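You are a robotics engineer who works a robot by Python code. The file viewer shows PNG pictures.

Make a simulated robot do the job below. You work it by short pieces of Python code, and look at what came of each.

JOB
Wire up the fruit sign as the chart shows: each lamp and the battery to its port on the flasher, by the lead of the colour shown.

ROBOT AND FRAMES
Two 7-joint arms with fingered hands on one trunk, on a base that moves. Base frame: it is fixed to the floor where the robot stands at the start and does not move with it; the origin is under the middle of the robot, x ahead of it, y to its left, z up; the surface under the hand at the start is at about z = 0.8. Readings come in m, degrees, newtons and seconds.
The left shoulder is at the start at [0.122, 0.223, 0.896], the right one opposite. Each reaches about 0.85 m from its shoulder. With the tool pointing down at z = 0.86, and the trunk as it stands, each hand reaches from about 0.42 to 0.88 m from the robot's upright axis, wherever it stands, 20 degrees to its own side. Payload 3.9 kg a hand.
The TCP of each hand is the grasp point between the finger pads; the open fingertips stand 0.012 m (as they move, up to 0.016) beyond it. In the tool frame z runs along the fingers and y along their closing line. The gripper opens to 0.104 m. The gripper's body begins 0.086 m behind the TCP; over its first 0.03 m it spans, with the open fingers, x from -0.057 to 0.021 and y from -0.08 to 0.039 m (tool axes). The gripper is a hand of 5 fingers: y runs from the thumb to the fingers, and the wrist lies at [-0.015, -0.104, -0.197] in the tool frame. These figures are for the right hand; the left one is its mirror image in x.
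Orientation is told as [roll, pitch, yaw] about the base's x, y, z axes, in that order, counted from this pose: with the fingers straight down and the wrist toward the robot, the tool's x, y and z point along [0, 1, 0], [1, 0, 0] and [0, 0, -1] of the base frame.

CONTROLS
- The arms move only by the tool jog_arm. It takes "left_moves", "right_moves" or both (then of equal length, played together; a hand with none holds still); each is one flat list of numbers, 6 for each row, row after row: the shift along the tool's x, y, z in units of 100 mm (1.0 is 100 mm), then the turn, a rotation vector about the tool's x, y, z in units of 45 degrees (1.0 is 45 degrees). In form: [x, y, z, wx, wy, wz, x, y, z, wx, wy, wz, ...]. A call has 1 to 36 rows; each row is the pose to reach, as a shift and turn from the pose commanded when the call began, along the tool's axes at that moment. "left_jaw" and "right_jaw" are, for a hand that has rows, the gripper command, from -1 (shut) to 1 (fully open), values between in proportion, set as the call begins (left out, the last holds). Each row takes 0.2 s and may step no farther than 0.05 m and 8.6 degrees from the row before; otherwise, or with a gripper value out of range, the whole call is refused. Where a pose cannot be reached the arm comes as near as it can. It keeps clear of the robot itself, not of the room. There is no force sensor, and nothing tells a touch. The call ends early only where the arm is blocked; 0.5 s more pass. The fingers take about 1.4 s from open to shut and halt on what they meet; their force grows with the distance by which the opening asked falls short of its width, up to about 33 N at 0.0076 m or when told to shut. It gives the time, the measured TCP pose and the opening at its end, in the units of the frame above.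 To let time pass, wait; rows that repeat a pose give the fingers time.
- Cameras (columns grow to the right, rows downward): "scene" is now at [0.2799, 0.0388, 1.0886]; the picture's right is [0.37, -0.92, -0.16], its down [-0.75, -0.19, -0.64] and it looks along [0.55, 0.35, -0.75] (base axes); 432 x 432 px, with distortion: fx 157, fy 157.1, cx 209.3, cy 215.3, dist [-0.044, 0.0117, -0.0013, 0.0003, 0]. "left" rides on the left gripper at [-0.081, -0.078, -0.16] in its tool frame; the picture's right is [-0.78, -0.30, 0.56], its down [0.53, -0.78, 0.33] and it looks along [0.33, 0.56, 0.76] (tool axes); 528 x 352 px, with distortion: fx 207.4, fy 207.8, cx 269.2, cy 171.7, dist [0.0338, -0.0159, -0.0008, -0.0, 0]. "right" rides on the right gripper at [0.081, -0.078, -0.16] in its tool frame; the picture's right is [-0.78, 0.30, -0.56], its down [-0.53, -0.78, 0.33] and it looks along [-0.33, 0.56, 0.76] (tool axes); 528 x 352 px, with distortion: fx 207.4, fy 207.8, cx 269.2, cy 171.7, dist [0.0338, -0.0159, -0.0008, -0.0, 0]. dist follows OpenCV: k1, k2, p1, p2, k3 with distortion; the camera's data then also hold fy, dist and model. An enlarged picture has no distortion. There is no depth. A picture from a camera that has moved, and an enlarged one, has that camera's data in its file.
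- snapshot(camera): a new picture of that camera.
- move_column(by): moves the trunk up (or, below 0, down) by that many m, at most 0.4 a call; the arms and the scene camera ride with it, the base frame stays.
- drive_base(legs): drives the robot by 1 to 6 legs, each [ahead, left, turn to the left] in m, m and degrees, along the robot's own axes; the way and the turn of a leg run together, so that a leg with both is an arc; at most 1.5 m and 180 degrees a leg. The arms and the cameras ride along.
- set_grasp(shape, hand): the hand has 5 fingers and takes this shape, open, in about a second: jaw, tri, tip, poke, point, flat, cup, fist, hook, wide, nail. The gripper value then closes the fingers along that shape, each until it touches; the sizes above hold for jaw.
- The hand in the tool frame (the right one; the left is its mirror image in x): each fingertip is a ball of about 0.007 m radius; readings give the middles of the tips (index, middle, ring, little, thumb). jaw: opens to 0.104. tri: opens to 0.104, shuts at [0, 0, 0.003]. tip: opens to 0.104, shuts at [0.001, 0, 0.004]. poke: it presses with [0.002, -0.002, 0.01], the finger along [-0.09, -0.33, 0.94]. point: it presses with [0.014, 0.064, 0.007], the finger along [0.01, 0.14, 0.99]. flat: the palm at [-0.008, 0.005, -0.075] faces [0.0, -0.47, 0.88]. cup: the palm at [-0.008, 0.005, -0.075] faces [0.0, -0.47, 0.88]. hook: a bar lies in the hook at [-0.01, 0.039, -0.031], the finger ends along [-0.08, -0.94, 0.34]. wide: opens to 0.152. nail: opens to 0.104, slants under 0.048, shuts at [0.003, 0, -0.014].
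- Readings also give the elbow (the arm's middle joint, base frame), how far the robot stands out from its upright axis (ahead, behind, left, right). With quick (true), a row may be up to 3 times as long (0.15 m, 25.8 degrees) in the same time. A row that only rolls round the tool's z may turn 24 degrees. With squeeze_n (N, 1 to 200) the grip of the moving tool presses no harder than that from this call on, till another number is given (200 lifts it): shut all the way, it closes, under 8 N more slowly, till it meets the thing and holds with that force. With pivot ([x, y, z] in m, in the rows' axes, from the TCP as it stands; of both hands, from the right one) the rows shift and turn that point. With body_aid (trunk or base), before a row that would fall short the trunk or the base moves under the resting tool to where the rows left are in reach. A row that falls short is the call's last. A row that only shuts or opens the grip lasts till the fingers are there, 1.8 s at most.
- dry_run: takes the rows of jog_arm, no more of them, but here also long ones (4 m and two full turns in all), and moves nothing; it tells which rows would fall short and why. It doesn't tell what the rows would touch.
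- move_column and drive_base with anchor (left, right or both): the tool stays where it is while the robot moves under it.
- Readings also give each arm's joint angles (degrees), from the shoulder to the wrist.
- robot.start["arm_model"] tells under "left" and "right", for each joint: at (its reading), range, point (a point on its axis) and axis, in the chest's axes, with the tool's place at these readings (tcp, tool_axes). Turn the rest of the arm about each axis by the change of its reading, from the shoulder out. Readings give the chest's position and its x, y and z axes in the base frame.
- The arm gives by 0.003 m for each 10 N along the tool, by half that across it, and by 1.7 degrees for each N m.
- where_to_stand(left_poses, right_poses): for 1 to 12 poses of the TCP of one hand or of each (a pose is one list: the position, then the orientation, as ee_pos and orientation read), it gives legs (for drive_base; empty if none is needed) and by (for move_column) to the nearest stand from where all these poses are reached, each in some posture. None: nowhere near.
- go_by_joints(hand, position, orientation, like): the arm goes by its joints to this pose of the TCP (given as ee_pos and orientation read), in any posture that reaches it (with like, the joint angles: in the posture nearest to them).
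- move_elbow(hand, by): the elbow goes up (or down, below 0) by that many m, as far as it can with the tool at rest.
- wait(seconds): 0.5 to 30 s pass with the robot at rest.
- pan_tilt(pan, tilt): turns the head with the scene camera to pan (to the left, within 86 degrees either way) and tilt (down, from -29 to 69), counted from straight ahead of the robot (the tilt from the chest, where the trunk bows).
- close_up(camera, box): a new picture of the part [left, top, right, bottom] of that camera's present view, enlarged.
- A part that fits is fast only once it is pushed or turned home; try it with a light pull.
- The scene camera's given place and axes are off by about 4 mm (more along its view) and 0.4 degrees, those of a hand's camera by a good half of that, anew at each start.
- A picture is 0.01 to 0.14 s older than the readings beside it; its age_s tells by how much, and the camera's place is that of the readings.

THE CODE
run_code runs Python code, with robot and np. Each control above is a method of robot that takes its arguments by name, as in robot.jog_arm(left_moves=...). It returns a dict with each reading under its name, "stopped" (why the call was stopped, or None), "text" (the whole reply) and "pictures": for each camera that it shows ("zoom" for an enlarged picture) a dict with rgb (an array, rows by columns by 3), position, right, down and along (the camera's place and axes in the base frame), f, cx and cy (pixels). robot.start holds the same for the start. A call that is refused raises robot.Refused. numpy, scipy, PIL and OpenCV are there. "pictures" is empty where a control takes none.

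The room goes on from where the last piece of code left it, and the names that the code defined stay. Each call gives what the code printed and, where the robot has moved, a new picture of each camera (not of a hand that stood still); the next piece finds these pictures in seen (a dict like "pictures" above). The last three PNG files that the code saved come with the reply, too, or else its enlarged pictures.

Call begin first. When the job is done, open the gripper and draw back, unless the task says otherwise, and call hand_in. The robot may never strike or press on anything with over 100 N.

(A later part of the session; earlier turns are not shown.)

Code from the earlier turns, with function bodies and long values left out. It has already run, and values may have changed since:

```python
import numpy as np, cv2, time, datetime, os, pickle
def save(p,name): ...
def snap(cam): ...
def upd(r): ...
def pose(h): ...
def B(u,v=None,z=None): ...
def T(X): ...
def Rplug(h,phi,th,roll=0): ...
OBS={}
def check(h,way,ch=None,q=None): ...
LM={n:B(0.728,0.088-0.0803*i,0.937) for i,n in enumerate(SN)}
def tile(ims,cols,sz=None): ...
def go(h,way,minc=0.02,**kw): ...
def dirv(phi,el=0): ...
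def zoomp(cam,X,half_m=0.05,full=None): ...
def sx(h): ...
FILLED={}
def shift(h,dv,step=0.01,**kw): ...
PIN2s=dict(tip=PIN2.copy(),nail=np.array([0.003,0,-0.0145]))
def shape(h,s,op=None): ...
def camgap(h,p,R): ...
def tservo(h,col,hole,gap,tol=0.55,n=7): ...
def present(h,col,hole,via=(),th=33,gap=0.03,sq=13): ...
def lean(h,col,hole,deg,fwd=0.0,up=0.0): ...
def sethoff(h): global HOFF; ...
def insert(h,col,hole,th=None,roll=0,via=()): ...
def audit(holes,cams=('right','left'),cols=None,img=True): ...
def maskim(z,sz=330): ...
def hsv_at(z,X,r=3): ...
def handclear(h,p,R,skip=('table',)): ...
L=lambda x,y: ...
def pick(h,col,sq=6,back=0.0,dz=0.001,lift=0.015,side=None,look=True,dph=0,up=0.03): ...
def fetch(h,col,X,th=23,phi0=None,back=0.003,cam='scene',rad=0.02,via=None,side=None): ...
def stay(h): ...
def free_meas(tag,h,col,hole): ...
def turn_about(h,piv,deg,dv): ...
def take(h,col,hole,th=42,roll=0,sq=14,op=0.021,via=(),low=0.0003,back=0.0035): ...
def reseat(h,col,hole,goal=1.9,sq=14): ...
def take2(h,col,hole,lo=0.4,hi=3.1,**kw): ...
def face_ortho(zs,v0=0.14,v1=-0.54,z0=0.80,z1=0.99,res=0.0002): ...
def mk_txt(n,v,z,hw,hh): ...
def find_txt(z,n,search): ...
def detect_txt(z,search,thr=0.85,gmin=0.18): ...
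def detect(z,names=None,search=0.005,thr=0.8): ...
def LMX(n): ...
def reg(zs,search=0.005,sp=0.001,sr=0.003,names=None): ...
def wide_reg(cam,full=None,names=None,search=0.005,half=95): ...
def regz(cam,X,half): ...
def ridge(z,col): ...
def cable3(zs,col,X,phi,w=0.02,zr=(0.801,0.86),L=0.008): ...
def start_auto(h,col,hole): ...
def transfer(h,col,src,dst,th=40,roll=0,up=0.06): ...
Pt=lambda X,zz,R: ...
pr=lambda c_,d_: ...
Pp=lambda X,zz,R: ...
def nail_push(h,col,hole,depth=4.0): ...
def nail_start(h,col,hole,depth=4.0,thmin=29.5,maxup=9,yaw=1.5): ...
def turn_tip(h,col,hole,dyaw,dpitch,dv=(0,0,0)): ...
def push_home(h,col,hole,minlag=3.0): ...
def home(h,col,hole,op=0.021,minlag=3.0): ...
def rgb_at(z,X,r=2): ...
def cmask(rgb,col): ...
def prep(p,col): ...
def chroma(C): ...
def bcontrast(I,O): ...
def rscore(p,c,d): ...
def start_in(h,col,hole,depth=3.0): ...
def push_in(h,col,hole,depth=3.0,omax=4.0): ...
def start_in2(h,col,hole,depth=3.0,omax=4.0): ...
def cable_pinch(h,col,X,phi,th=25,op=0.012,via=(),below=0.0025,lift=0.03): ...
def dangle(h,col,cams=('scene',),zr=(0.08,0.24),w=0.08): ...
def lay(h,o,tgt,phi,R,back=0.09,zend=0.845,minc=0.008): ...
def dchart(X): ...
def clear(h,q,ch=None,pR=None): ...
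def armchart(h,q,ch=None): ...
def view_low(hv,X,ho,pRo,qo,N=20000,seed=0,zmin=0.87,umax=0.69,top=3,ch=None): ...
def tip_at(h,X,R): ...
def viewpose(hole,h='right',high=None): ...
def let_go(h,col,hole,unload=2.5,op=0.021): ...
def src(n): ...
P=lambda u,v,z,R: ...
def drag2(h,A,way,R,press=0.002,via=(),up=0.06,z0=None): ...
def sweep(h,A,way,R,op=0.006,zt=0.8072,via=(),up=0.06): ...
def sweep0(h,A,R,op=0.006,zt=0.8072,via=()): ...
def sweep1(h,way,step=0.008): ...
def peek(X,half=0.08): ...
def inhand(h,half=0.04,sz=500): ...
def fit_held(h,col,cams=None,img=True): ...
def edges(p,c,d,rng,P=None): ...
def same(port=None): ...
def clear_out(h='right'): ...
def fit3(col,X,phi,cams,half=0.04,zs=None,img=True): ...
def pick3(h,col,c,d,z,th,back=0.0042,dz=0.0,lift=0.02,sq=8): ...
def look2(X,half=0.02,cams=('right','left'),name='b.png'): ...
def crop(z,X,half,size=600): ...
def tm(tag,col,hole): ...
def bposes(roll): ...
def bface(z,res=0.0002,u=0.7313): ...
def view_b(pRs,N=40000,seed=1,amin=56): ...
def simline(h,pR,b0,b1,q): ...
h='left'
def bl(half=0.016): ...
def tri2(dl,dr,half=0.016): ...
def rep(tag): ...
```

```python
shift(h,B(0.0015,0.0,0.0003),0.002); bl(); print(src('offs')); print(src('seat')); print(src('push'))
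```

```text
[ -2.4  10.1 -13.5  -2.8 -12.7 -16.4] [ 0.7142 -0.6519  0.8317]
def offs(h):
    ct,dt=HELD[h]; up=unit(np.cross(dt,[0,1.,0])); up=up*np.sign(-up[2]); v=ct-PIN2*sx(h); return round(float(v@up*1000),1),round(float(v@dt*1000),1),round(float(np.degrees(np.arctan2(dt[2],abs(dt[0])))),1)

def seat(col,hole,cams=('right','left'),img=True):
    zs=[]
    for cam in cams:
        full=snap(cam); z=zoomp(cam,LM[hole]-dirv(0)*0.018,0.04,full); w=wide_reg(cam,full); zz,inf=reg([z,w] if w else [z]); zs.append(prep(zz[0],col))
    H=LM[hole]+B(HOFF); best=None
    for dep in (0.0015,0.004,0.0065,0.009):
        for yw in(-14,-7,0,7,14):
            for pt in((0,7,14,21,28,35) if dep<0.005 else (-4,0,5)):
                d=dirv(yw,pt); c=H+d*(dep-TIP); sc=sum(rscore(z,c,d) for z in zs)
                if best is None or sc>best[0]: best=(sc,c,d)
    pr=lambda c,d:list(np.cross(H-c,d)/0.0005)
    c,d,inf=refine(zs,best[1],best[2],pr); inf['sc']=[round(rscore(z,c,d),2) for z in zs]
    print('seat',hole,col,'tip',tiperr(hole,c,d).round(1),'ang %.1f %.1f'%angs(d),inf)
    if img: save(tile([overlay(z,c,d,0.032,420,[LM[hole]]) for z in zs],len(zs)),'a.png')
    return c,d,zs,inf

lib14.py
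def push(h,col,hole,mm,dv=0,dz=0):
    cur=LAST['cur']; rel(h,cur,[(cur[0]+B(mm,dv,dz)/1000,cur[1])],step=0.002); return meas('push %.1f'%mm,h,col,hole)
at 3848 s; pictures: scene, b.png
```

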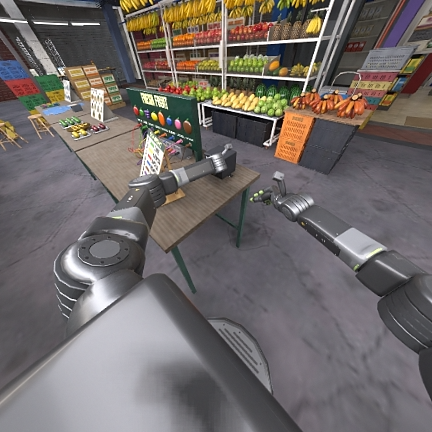

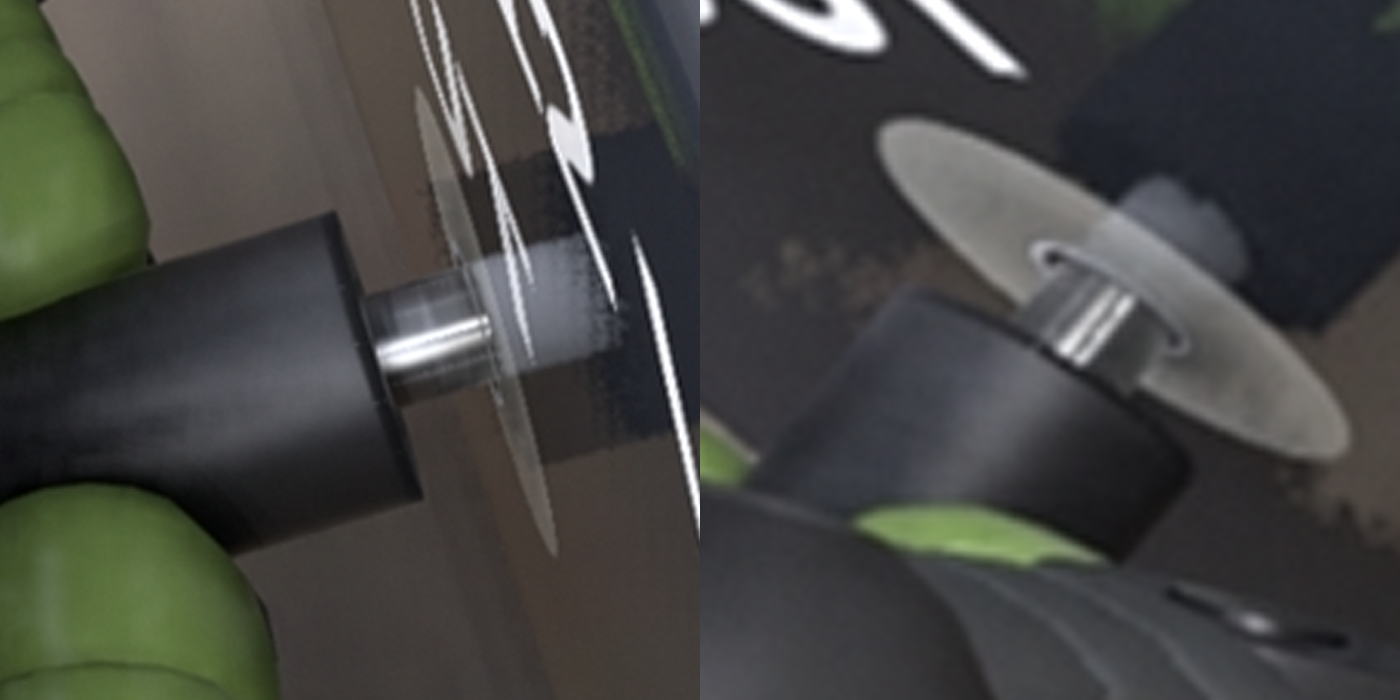

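```python
shift(h,B(0.0013,0.0,0.0002),0.002); bl(); tm('chk','black','batt')
```

```text
[ -2.4  10.1 -13.5  -2.8 -12.7 -16.4] [ 0.7154 -0.6533  0.831 ]
chk tip [ 5.6  2.4 -1.6] ang 0.7 2.3 hold (-2.3, 2.8, 24.7) n [32, 9] med 0.10 reg [0, 9] op 7.1
at 3849 s; pictures: scene, b.png, a.png
```

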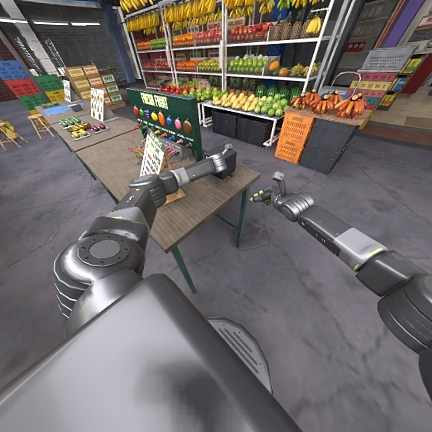

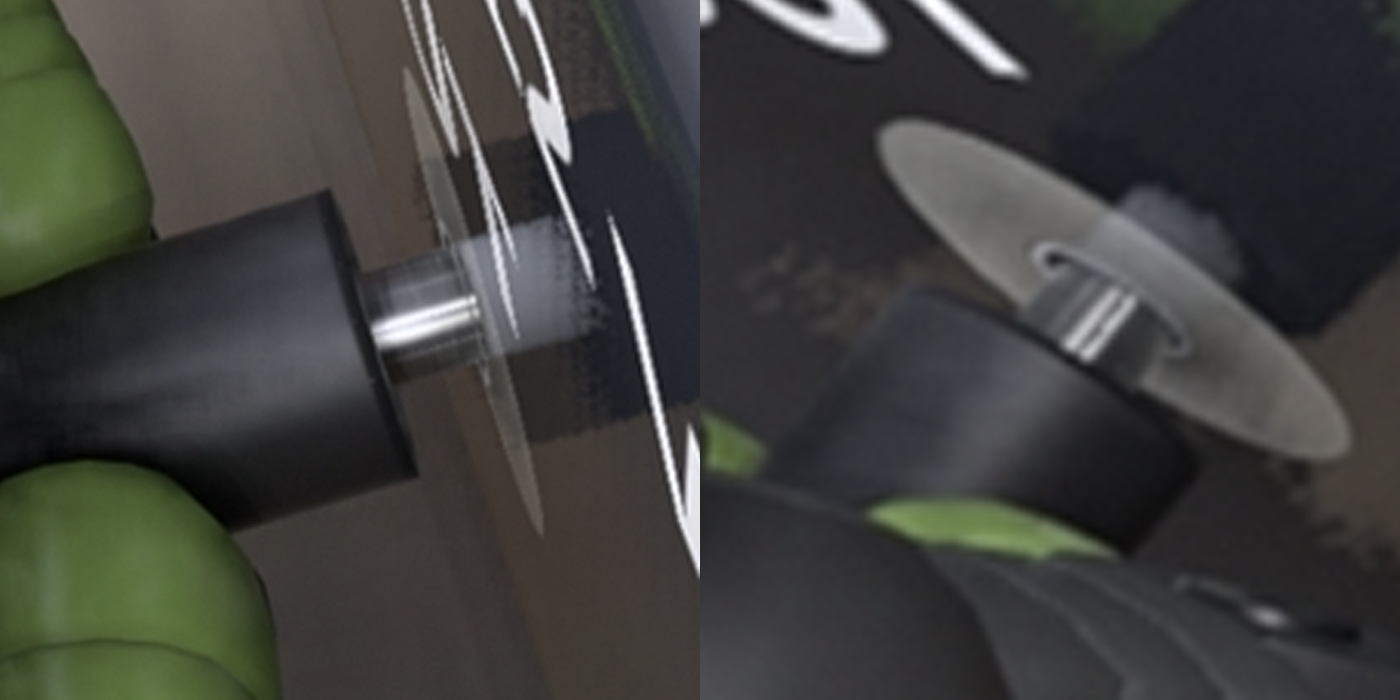

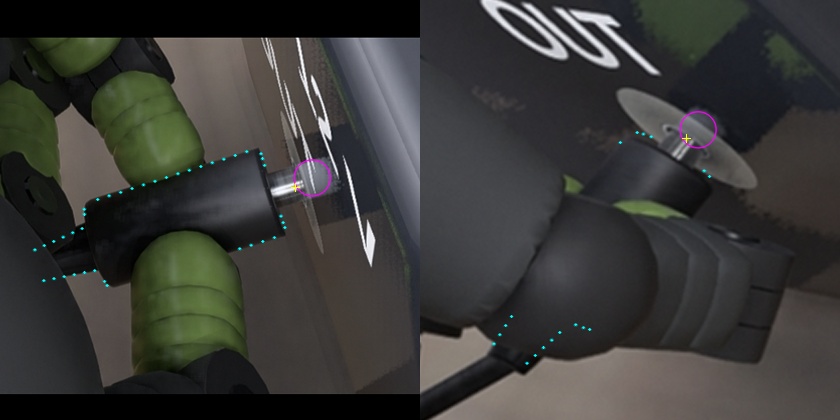

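```python
try:
    e=let_go(h,'black','batt',unload=2.2,op=0.024)
except Exception as ex: print('err',ex)
bl()
```

```text
seat batt black tip [ 4.6  0.5 -1. ] ang -0.5 2.3 {'n': [45, 13], 'med': 0.068, 'sc': [0.58, 0.18]}
[ -1.9  20.2 -13.2  -1.2 -20.5 -14.7] [ 0.6916 -0.6693  0.8677]
at 3854 s; pictures: scene, left, a.png, b.png
```

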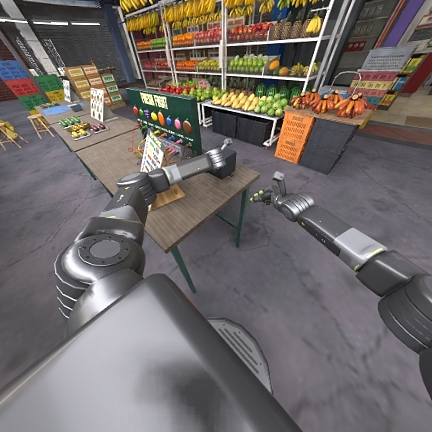

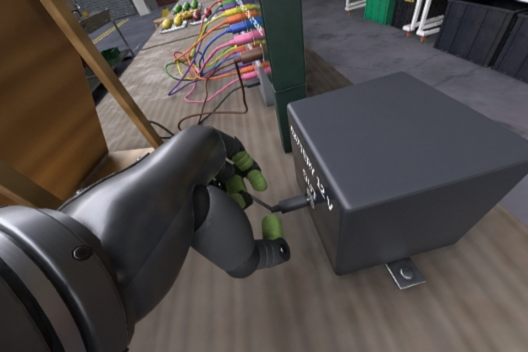

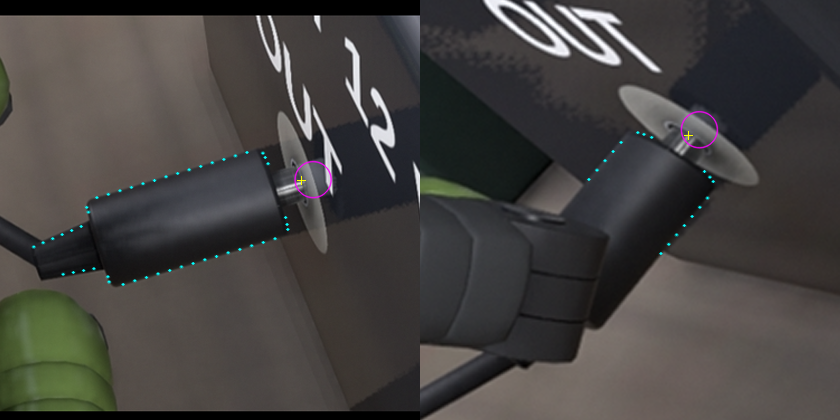

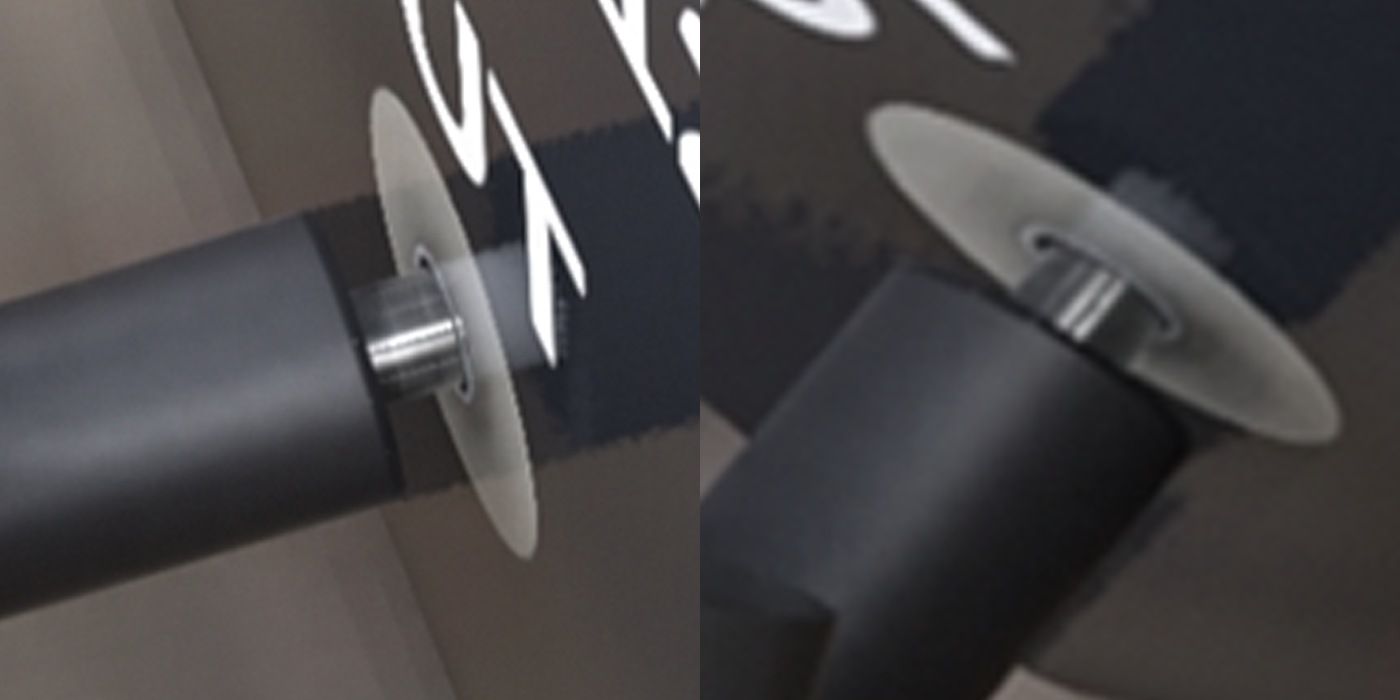

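```python
for th_ in (36,40,42):
  for roll_ in (0,10):
    R=Rplug(h,0,th_,roll_); g=LM['batt']-dirv(0)*0.020-R@(PIN2s['tip']*sx(h))
    way=[(g+B(-0.035,-0.012,0.06),R),(g+B(-0.025,-0.01,0.034),R),(g+B(-0.004,0,0.024),R),(g,R),(g+B(0.012,0,0),R)]
    print(th_,roll_,check(h,way),handclear(h,*way[-1]))
print(viewpose('batt',h,None)[0],pose('right')[0])
```

```text
36 0 ((0.048, 'palm', 'batt'), np.float64(0.0), 37, array([ 58.,  59., -53.,  69.,  26., -63., 119.])) (0.048, 'palm', 'batt')
36 10 ((0.048, 'palm', 'batt'), np.float64(0.0), 36, array([ 57.,  58., -56.,  72.,  15., -66., 123.])) (0.048, 'palm', 'batt')
40 0 ((0.051, 'fore', 'chart'), np.float64(0.0), 37, array([ 55.,  61., -51.,  72.,  24., -60., 124.])) (0.053, 'palm', 'batt')
40 10 ((0.053, 'palm', 'batt'), np.float64(0.0), 38, array([ 55.,  60., -55.,  74.,  12., -63., 128.])) (0.053, 'palm', 'batt')
42 0 ((0.051, 'fore', 'chart'), np.float64(0.0), 37, array([ 54.,  61., -51.,  72.,  22., -59., 126.])) (0.055, 'palm', 'batt')
42 10 ((0.055, 'palm', 'batt'), np.float64(0.0), 38, array([ 53.,  60., -54.,  74.,  11., -62., 131.])) (0.055, 'palm', 'batt')
[ 0.9897 -0.6276  0.865 ] [ 0.9894 -0.6278  0.8647]
at 3854 s; pictures: none, as the robot has not moved
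```

```python
R=Rplug(h,0,42,10); g=LM['batt']-dirv(0)*0.020-R@(PIN2s['tip']*sx(h))
go(h,[(g+B(-0.04,-0.015,0.06),R)],step=0.012)
shape(h,'tip',0.021)
try:
    o=take2(h,'black','batt',lo=0.9,hi=2.8,low=0.001,roll=10,th=42); print(o)
except Exception as ex: print('err',repr(ex))
bl()
```

```text
seat batt black tip [ 4.6  0.2 -0.8] ang -0.7 2.8 {'n': [19, 45], 'med': 0.067, 'sc': [0.28, 0.64]}
regrasp err [ 0.0887 -1.2629  0.0403] 3
regrasp err [ 0.3913  1.0452 -0.0395]
held tip [ 5.   0.5 -0.9] ang -2.5 1.4 hold (1.9, 3.6, 40.2) n [22, 12] med 0.14 reg [4, 8] op 8.9
(1.9, 3.6, 40.2)
[ -0.7  12.    3.8   0.2 -11.    1.6] [ 0.7079 -0.6571  0.8433]
at 3867 s; pictures: scene, left, a.png, b.png
```

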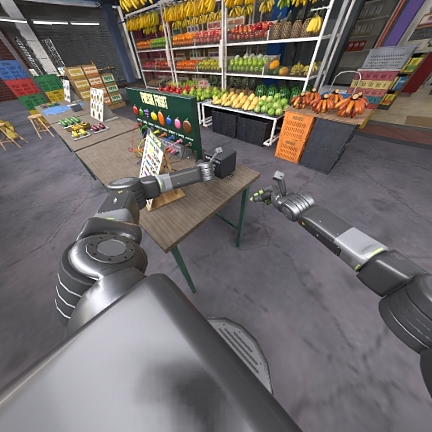

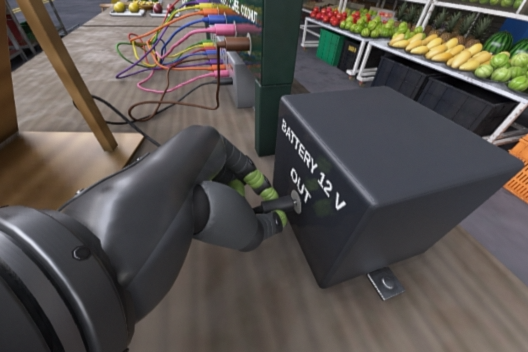

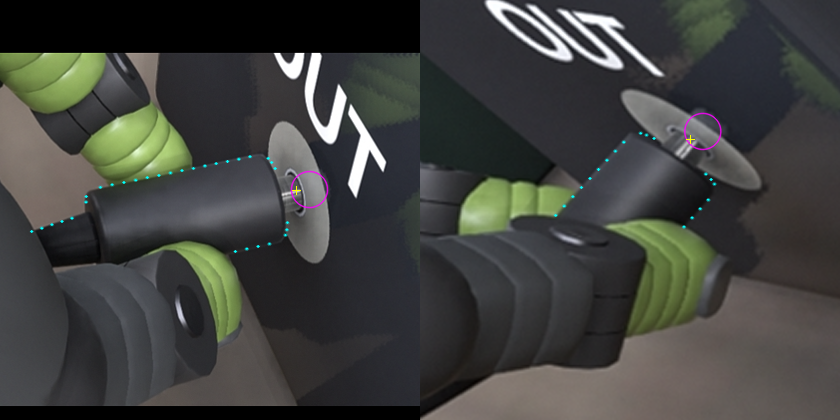

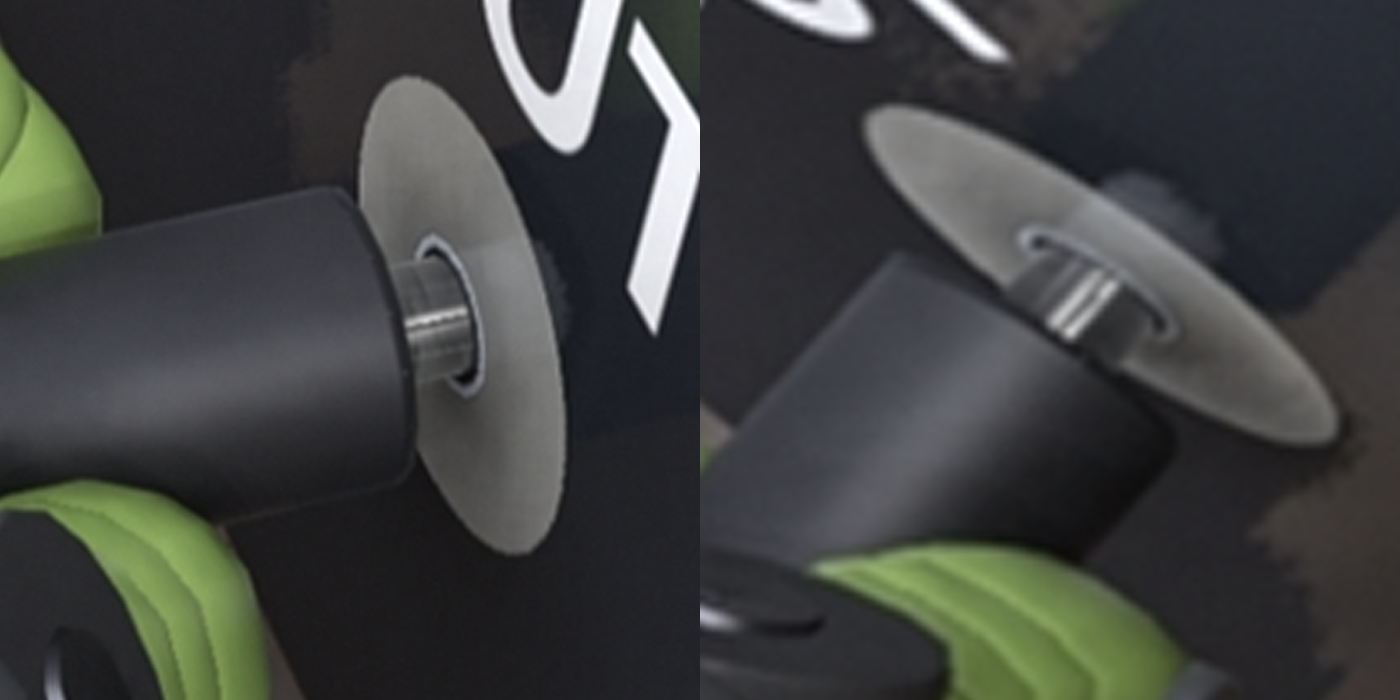

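```python
try:
    ok=push_home(h,'black','batt',3.0); print(ok)
except Exception as ex: print('err',repr(ex))
bl()
```

```text
push 2.0 tip [ 4.9  0.6 -1. ] ang -3.9 -0.2 hold (1.8, 2.8, 41.4) n [23, 12] med 0.13 reg [4, 7] op 8.6
push 2.0 tip [ 4.9  0.2 -0.9] ang -6.8 -1.3 hold (2.6, 2.7, 41.8) n [23, 13] med 0.11 reg [3, 7] op 8.7
push 2.0 tip [ 5.1 -0.3 -0.3] ang -4.1 1.0 hold (1.6, 1.4, 40.0) n [21, 10] med 0.08 reg [4, 7] op 9.2
push 2.0 tip [ 5.2 -0.2 -0.4] ang -2.8 0.8 hold (2.0, 1.4, 40.3) n [22, 10] med 0.08 reg [4, 6] op 10.5
push 2.0 tip [ 9.3  0.5 -0.7] ang 0.4 0.2 hold (2.1, 1.9, 41.5) n [24, 10] med 0.08 reg [2, 7] op 10.6
push 1.5 tip [ 9.2  0.5 -0.7] ang 0.6 -0.1 hold (2.1, 1.8, 41.7) n [23, 9] med 0.04 reg [2, 7] op 10.9
lag 7.3
True
[ -0.7  12.    3.8  -1.3 -10.5   2.8] [ 0.7126 -0.6585  0.8463]
at 3873 s; pictures: scene, left, a.png, b.png
```

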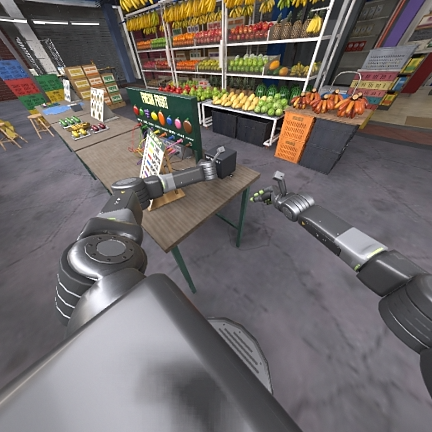

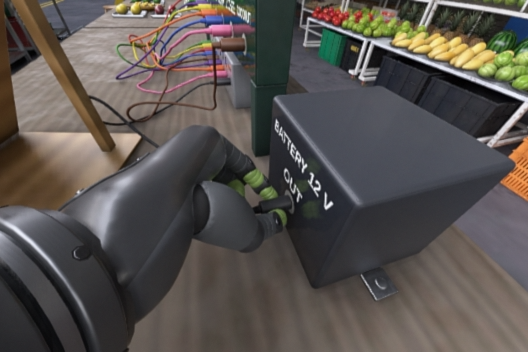

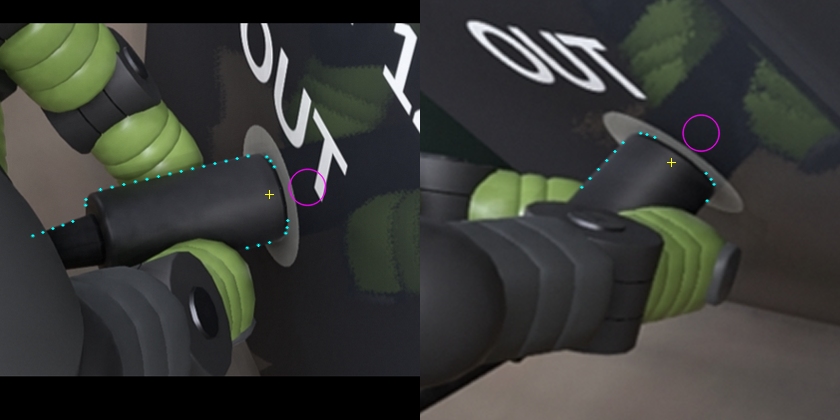

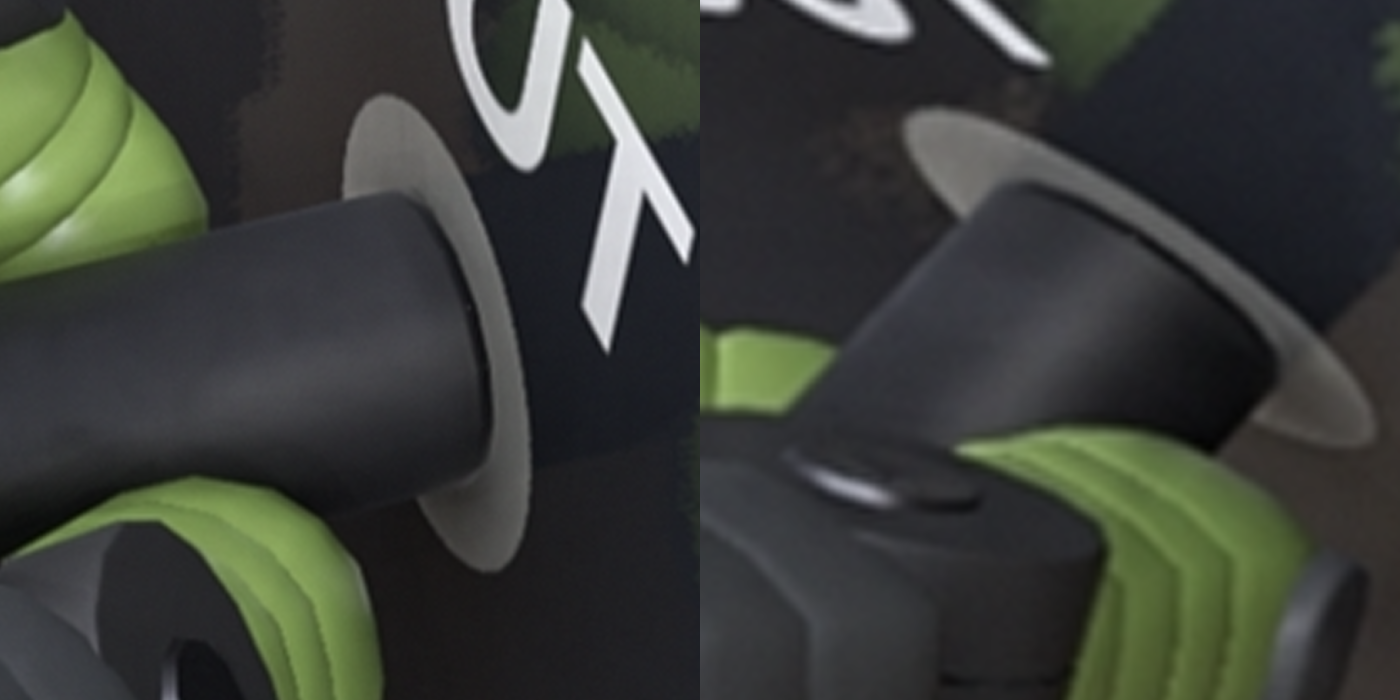

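```python
e=let_go(h,'black','batt',unload=1.5,op=0.021); print(e)
if e[0]>8.6: FILLED['batt']='black'
bl(); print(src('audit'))
```

```text
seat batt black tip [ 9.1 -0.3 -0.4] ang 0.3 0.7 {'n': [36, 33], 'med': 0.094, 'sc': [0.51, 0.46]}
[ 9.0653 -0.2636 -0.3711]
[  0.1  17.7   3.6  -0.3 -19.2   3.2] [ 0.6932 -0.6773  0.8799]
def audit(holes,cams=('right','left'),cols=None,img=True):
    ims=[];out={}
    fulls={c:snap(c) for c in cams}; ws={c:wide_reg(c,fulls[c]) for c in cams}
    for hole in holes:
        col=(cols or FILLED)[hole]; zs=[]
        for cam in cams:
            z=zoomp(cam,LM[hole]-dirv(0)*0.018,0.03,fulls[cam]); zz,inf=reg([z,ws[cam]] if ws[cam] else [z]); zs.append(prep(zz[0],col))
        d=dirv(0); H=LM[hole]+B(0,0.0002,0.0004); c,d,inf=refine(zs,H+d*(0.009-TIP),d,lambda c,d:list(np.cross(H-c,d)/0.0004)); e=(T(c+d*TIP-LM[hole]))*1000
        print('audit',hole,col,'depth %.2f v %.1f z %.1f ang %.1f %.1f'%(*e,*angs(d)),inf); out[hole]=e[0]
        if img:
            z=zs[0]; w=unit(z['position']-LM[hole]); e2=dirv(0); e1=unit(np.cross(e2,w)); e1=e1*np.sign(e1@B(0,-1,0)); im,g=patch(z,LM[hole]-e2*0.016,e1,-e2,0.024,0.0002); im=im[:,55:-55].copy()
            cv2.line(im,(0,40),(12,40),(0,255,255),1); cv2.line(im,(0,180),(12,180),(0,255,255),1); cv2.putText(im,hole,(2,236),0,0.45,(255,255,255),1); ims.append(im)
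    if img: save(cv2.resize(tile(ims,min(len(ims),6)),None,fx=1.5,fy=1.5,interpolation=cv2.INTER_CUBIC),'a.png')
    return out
at 3878 s; pictures: scene, left, a.png, b.png
```

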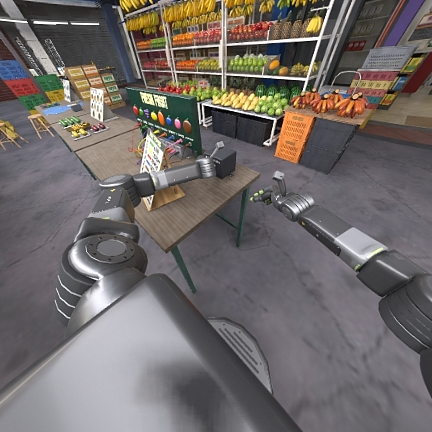

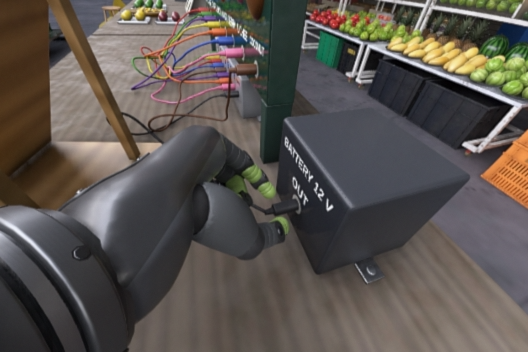

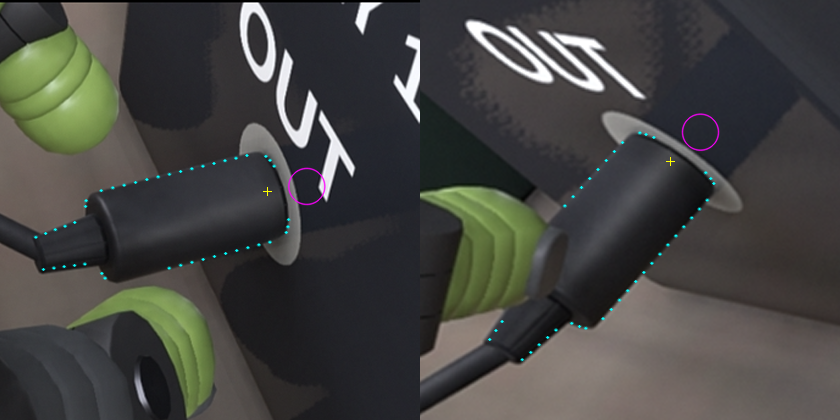

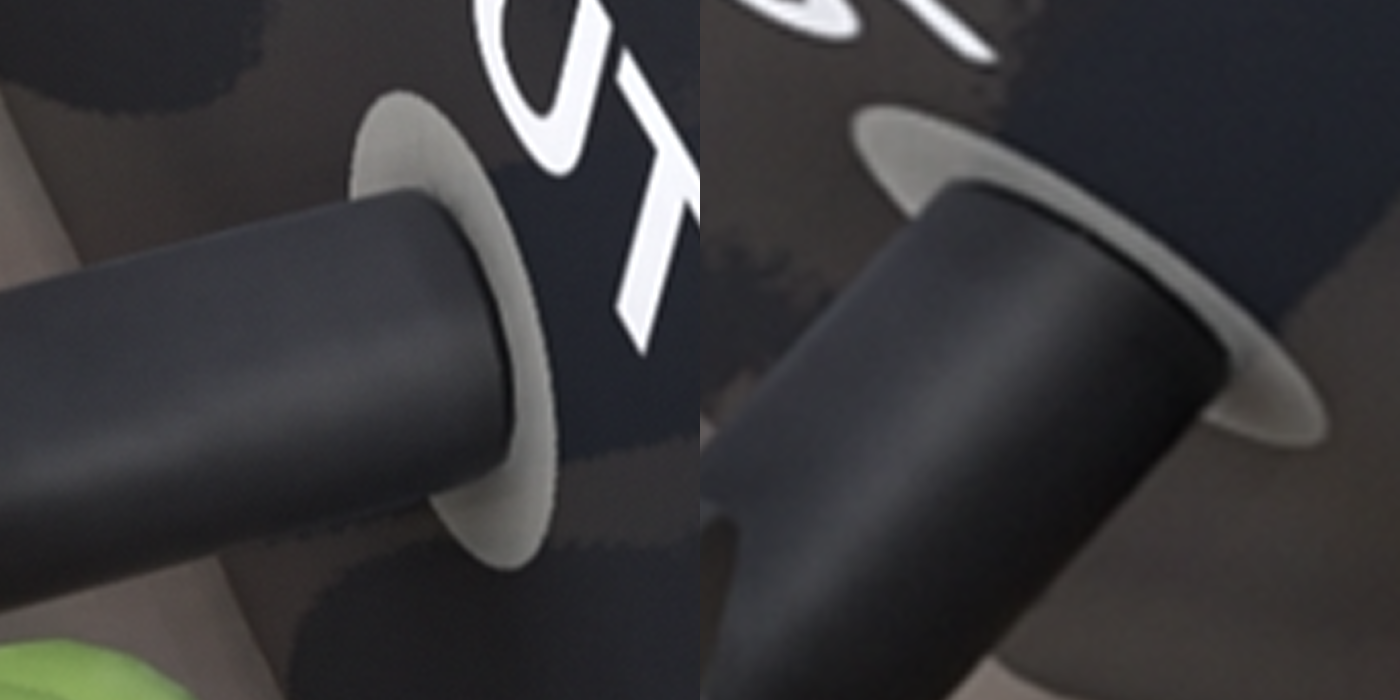

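```python
print(FILLED); print(T(seen['left']['position']))
a=zoomp('left',LM['p8']-dirv(0)*0.012,0.05); b=zoomp('left',LM['coconut']-dirv(0)*0.012,0.035); c=zoomp('left',B(0.6,-0.45,0.81),0.16)
save(cv2.resize(a['rgb'],None,fx=2,fy=2,interpolation=cv2.INTER_CUBIC),'a.png'); save(b['rgb'],'b.png'); save(cv2.resize(c['rgb'],None,fx=2,fy=2,interpolation=cv2.INTER_CUBIC),'c.png')
```

```text
{'p6': 'purple', 'p3': 'red', 'anv': 1, 'tmp': 1, 'edge': 1, 'p1': 'green', 'p2': 'yellow', 'p8': 'pink', 'p5': 'brown', 'p4': 'blue', 'p7': 'orange', 'p9': 'black', 'coconut': 'brown', 'lychee': 'pink', 'berry': 'blue', 'mango': 'orange', 'lemon': 'yellow', 'grape': 'purple', 'lime': 'green', 'apple': 'red', 'batt': 'black'}
[ 0.6443 -0.7827  1.0352]
at 3878 s; pictures: a.png, b.png, c.png
```

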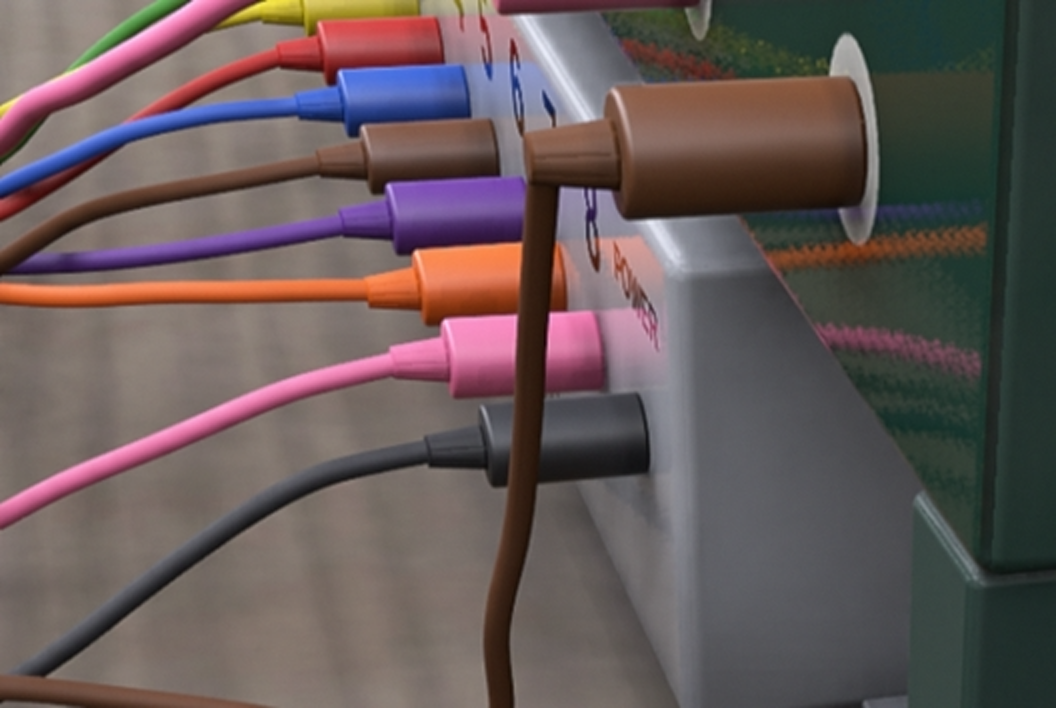

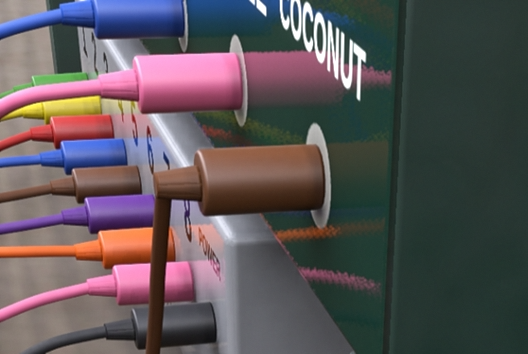

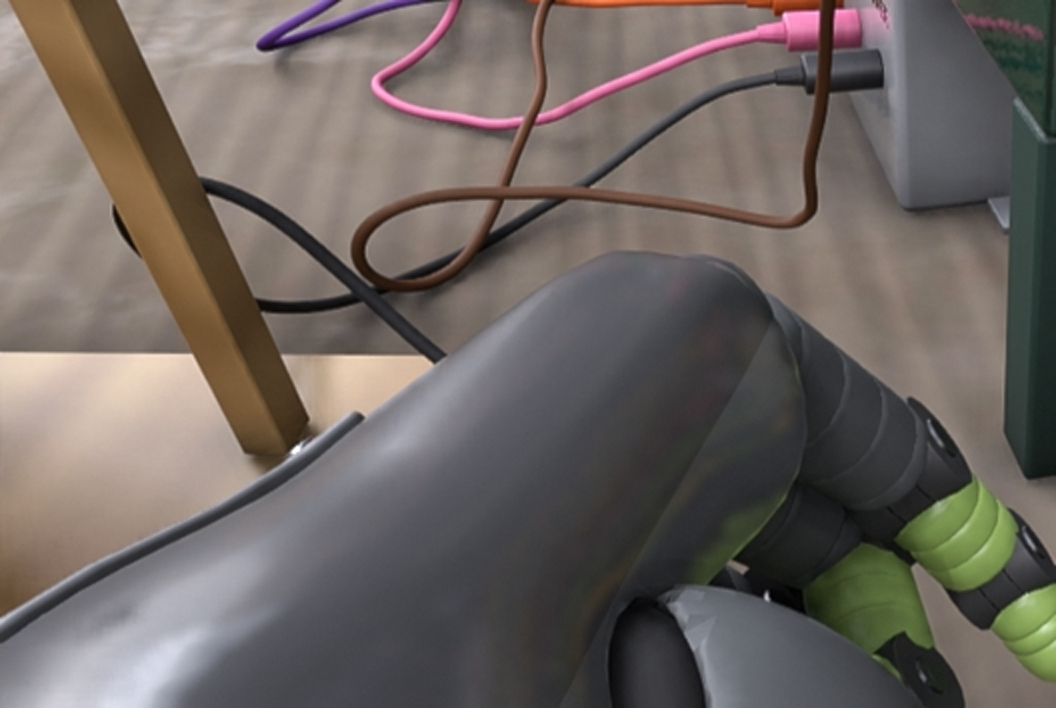

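```python
p,R=pose(h); R1=Rplug(h,0,15,10); p1=B(0.675,-0.64,0.90)
print(T(p1+R1@np.array([-0.081,-0.078,-0.16])),check(h,[(p+B(-0.01,0,0.02),R),(p1,R1)]),handclear(h,p1,R1))
print({k:None for k in OBS})
```

```text
[ 0.7118 -0.7473  1.0593] ((0.06, 'fore', 'chart'), np.float64(0.0), 28, array([ 70.,  59., -57.,  70.,  26., -87., 100.])) (0.063, 'palm', 'batt')
{'table': None, 'sign': None, 'lamps': None, 'batt': None, 'chart': None, 'mango': None, 'post1': None, 'post2': None, 'plate': None, 'flasher': None, 'leg': None}
at 3878 s; pictures: none, as the robot has not moved
```

```python
R1=Rplug(h,0,12,10); p1=B(0.678,-0.635,0.905)
go(h,[(p+B(-0.01,0,0.02),R),(p1,R1)],step=0.012); upd(robot.wait(seconds=0.5))
full=snap('left'); print(T(full['position']))
def gaps(holes,cam='left',half=0.022,size=440):
    full=snap(cam); ims=[]
    for k in holes:
        z=zoomp(cam,LM[k]-dirv(0)*0.008,0.02,full); im=crop(z,LM[k]-dirv(0)*0.008,half,size); cv2.putText(im,k,(4,size-8),0,0.7,(255,255,255),2); ims.append(im)
    save(tile(ims,min(3,len(ims))),'a.png')
gaps(['p9','p8','p7','coconut','lychee','berry'])
```

```text
[ 0.7227 -0.7423  1.061 ]
at 3880 s; pictures: scene, left, a.png
```

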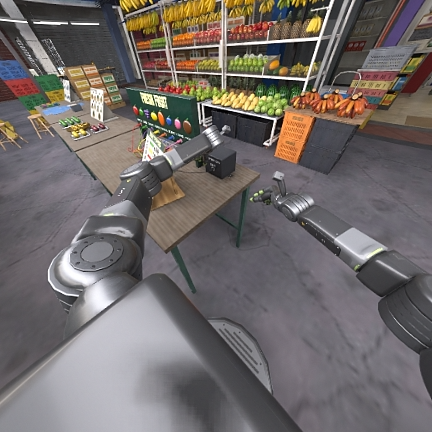

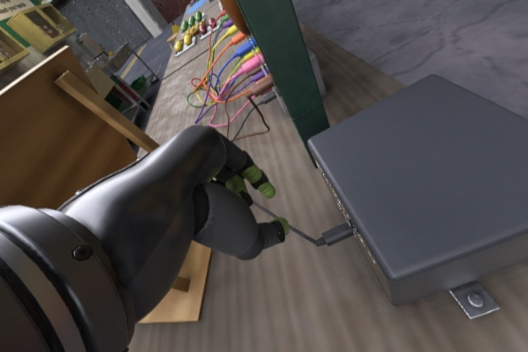

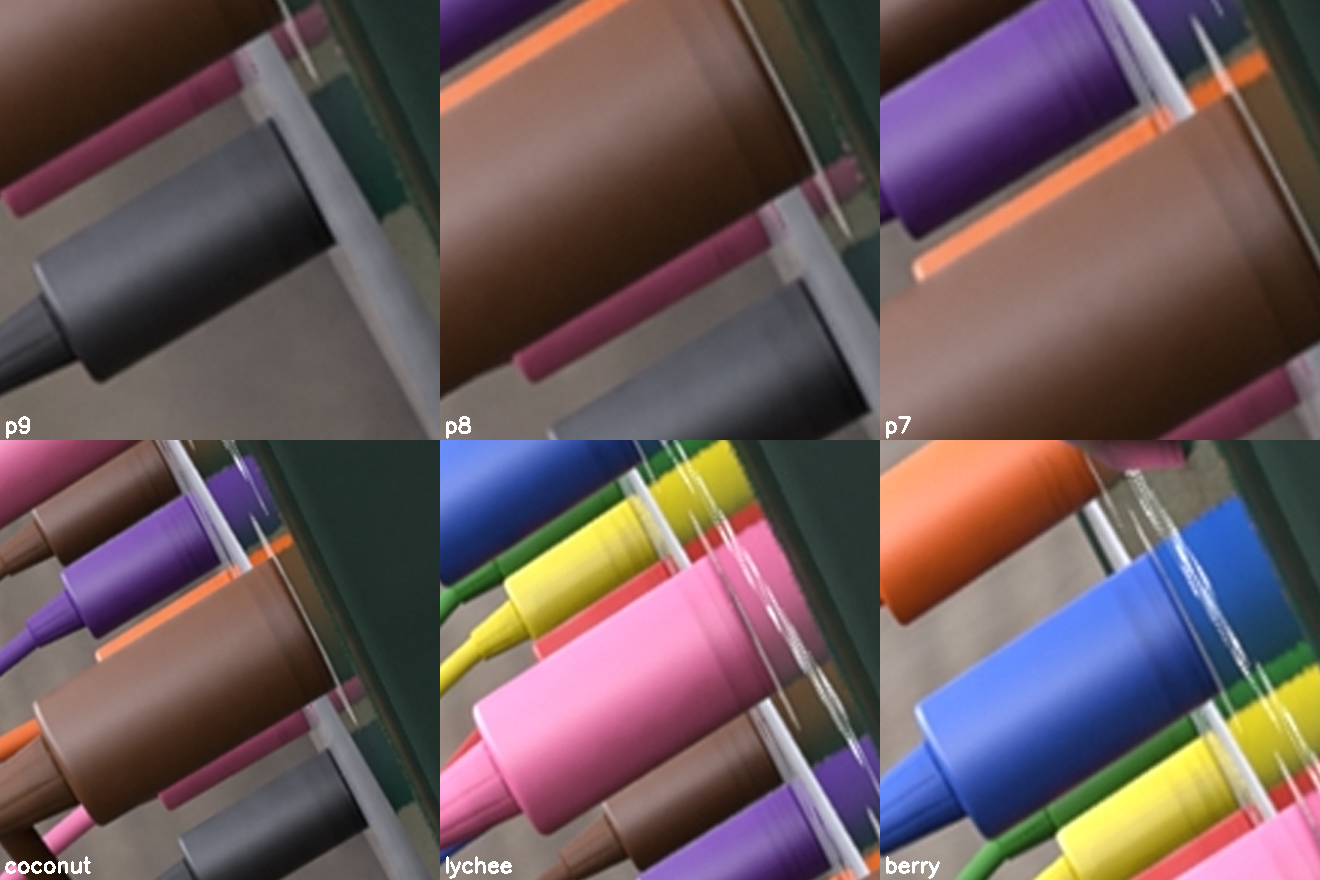

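```python
p,R=pose(h); go(h,[(p+B(0,0.0,0.055),R)],step=0.012); upd(robot.wait(seconds=0.5)); print(T(snap('left')['position']))
gaps(['p8','p7','p4','p3','p1','mango','lemon','grape','lime'])
```

```text
[ 0.7247 -0.7418  1.116 ]
at 3882 s; pictures: scene, left, a.png
```

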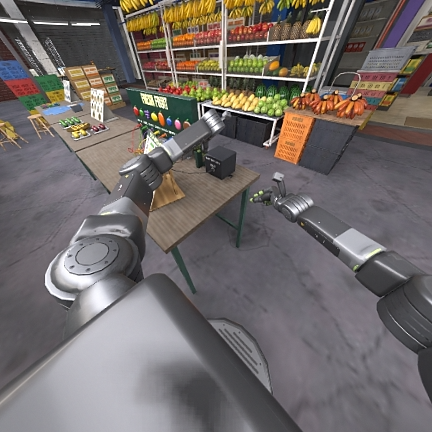

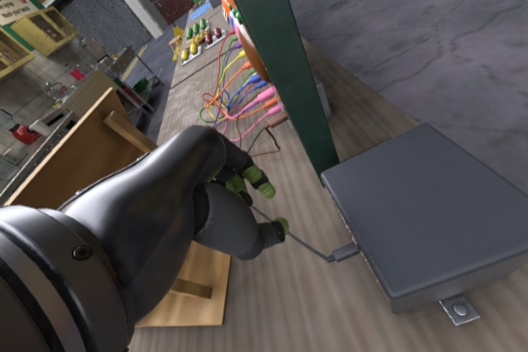

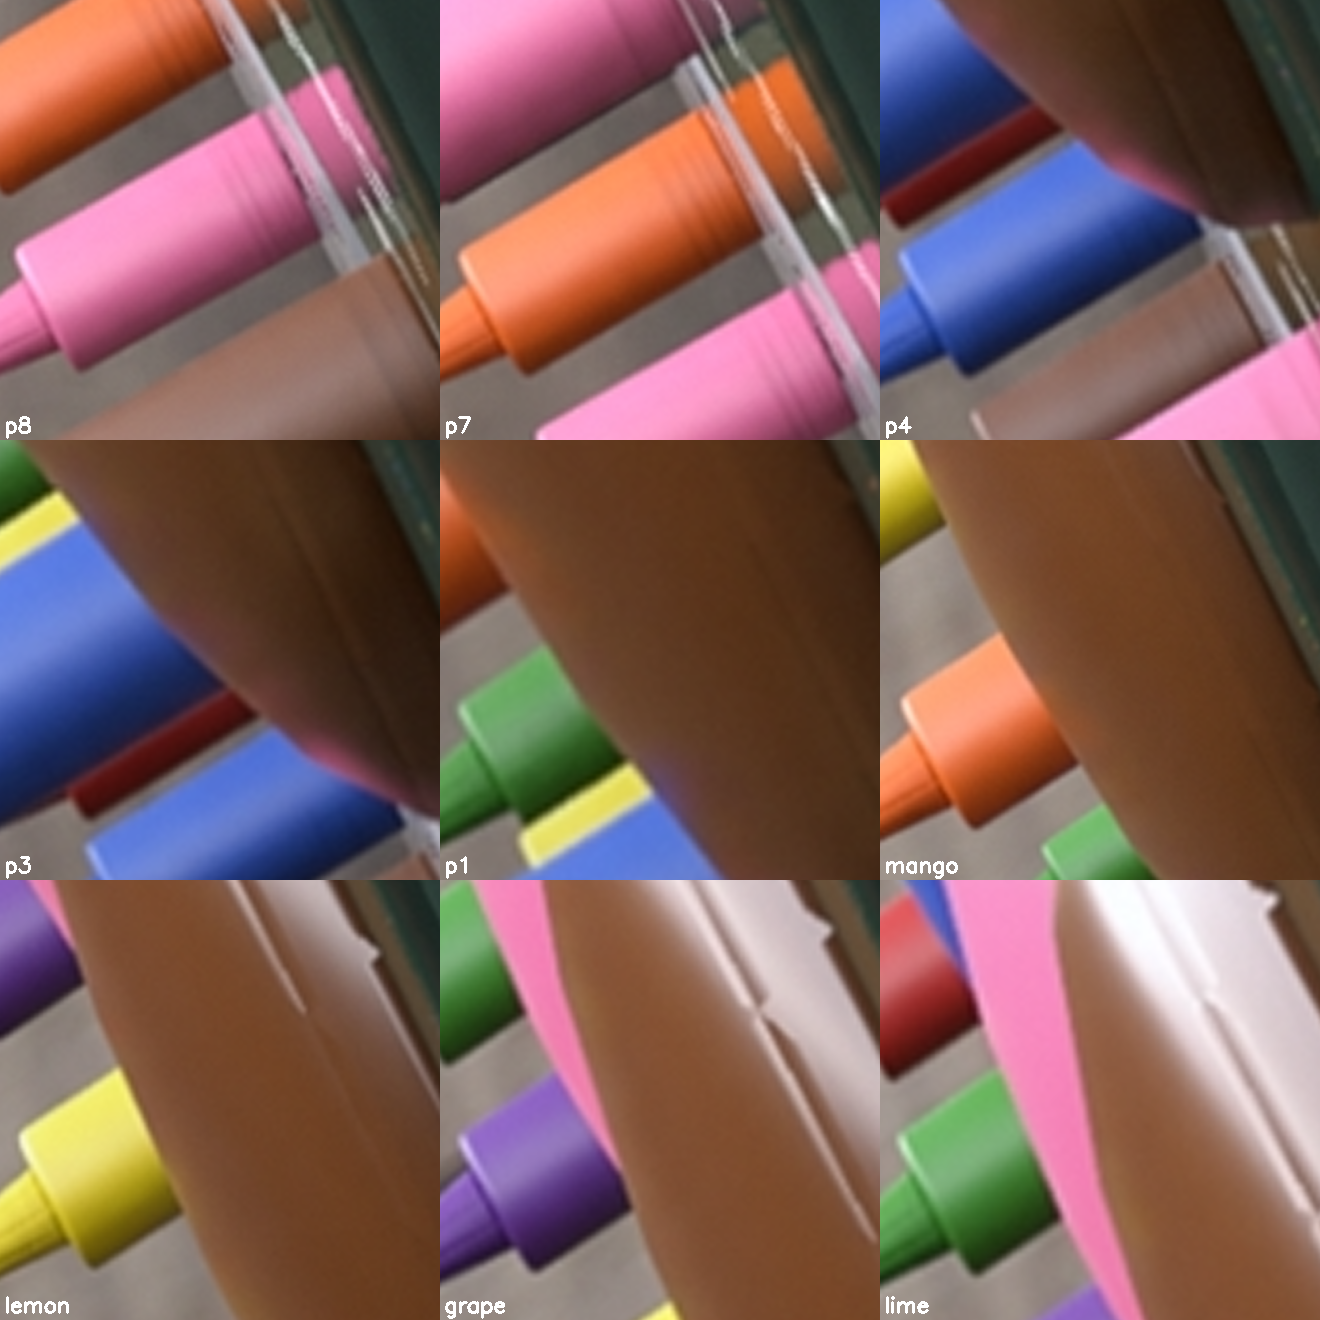

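```python
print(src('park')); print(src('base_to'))
p,R=pose(h)
way=[(p+B(-0.01,-0.06,0.03),Rplug('left',0,22,10)),(B(0.62,-0.80,1.08),Rplug('left',-15,30,10))]
print(check('left',way))
vp=pose('right')[0]; wr=[(vp+B(-0.02,-0.06,0.05),pose('right')[1]),(B(0.62,-1.25,1.05),Rplug('right',75,45))]
print(check('right',wr))
z=zoomp('scene',B(0.731,-0.2,1.0),0.35); save(z['rgb'],'s.png')
```

```text
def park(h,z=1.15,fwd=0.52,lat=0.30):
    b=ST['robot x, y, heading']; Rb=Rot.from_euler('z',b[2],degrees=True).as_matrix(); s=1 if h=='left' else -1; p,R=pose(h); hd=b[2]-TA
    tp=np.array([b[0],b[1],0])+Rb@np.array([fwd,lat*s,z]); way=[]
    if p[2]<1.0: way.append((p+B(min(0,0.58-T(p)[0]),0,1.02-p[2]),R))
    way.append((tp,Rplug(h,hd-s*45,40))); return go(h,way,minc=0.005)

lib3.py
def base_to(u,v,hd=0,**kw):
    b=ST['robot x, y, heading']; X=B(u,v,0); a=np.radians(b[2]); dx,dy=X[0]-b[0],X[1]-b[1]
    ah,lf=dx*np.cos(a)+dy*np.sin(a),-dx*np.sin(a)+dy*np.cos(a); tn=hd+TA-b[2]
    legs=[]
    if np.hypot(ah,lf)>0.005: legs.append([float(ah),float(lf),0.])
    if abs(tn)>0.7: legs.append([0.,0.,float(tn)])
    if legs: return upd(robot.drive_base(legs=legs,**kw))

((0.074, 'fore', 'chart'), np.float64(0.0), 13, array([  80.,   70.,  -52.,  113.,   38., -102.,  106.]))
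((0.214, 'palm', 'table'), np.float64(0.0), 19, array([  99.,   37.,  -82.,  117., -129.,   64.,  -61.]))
at 3882 s; pictures: s.png
```

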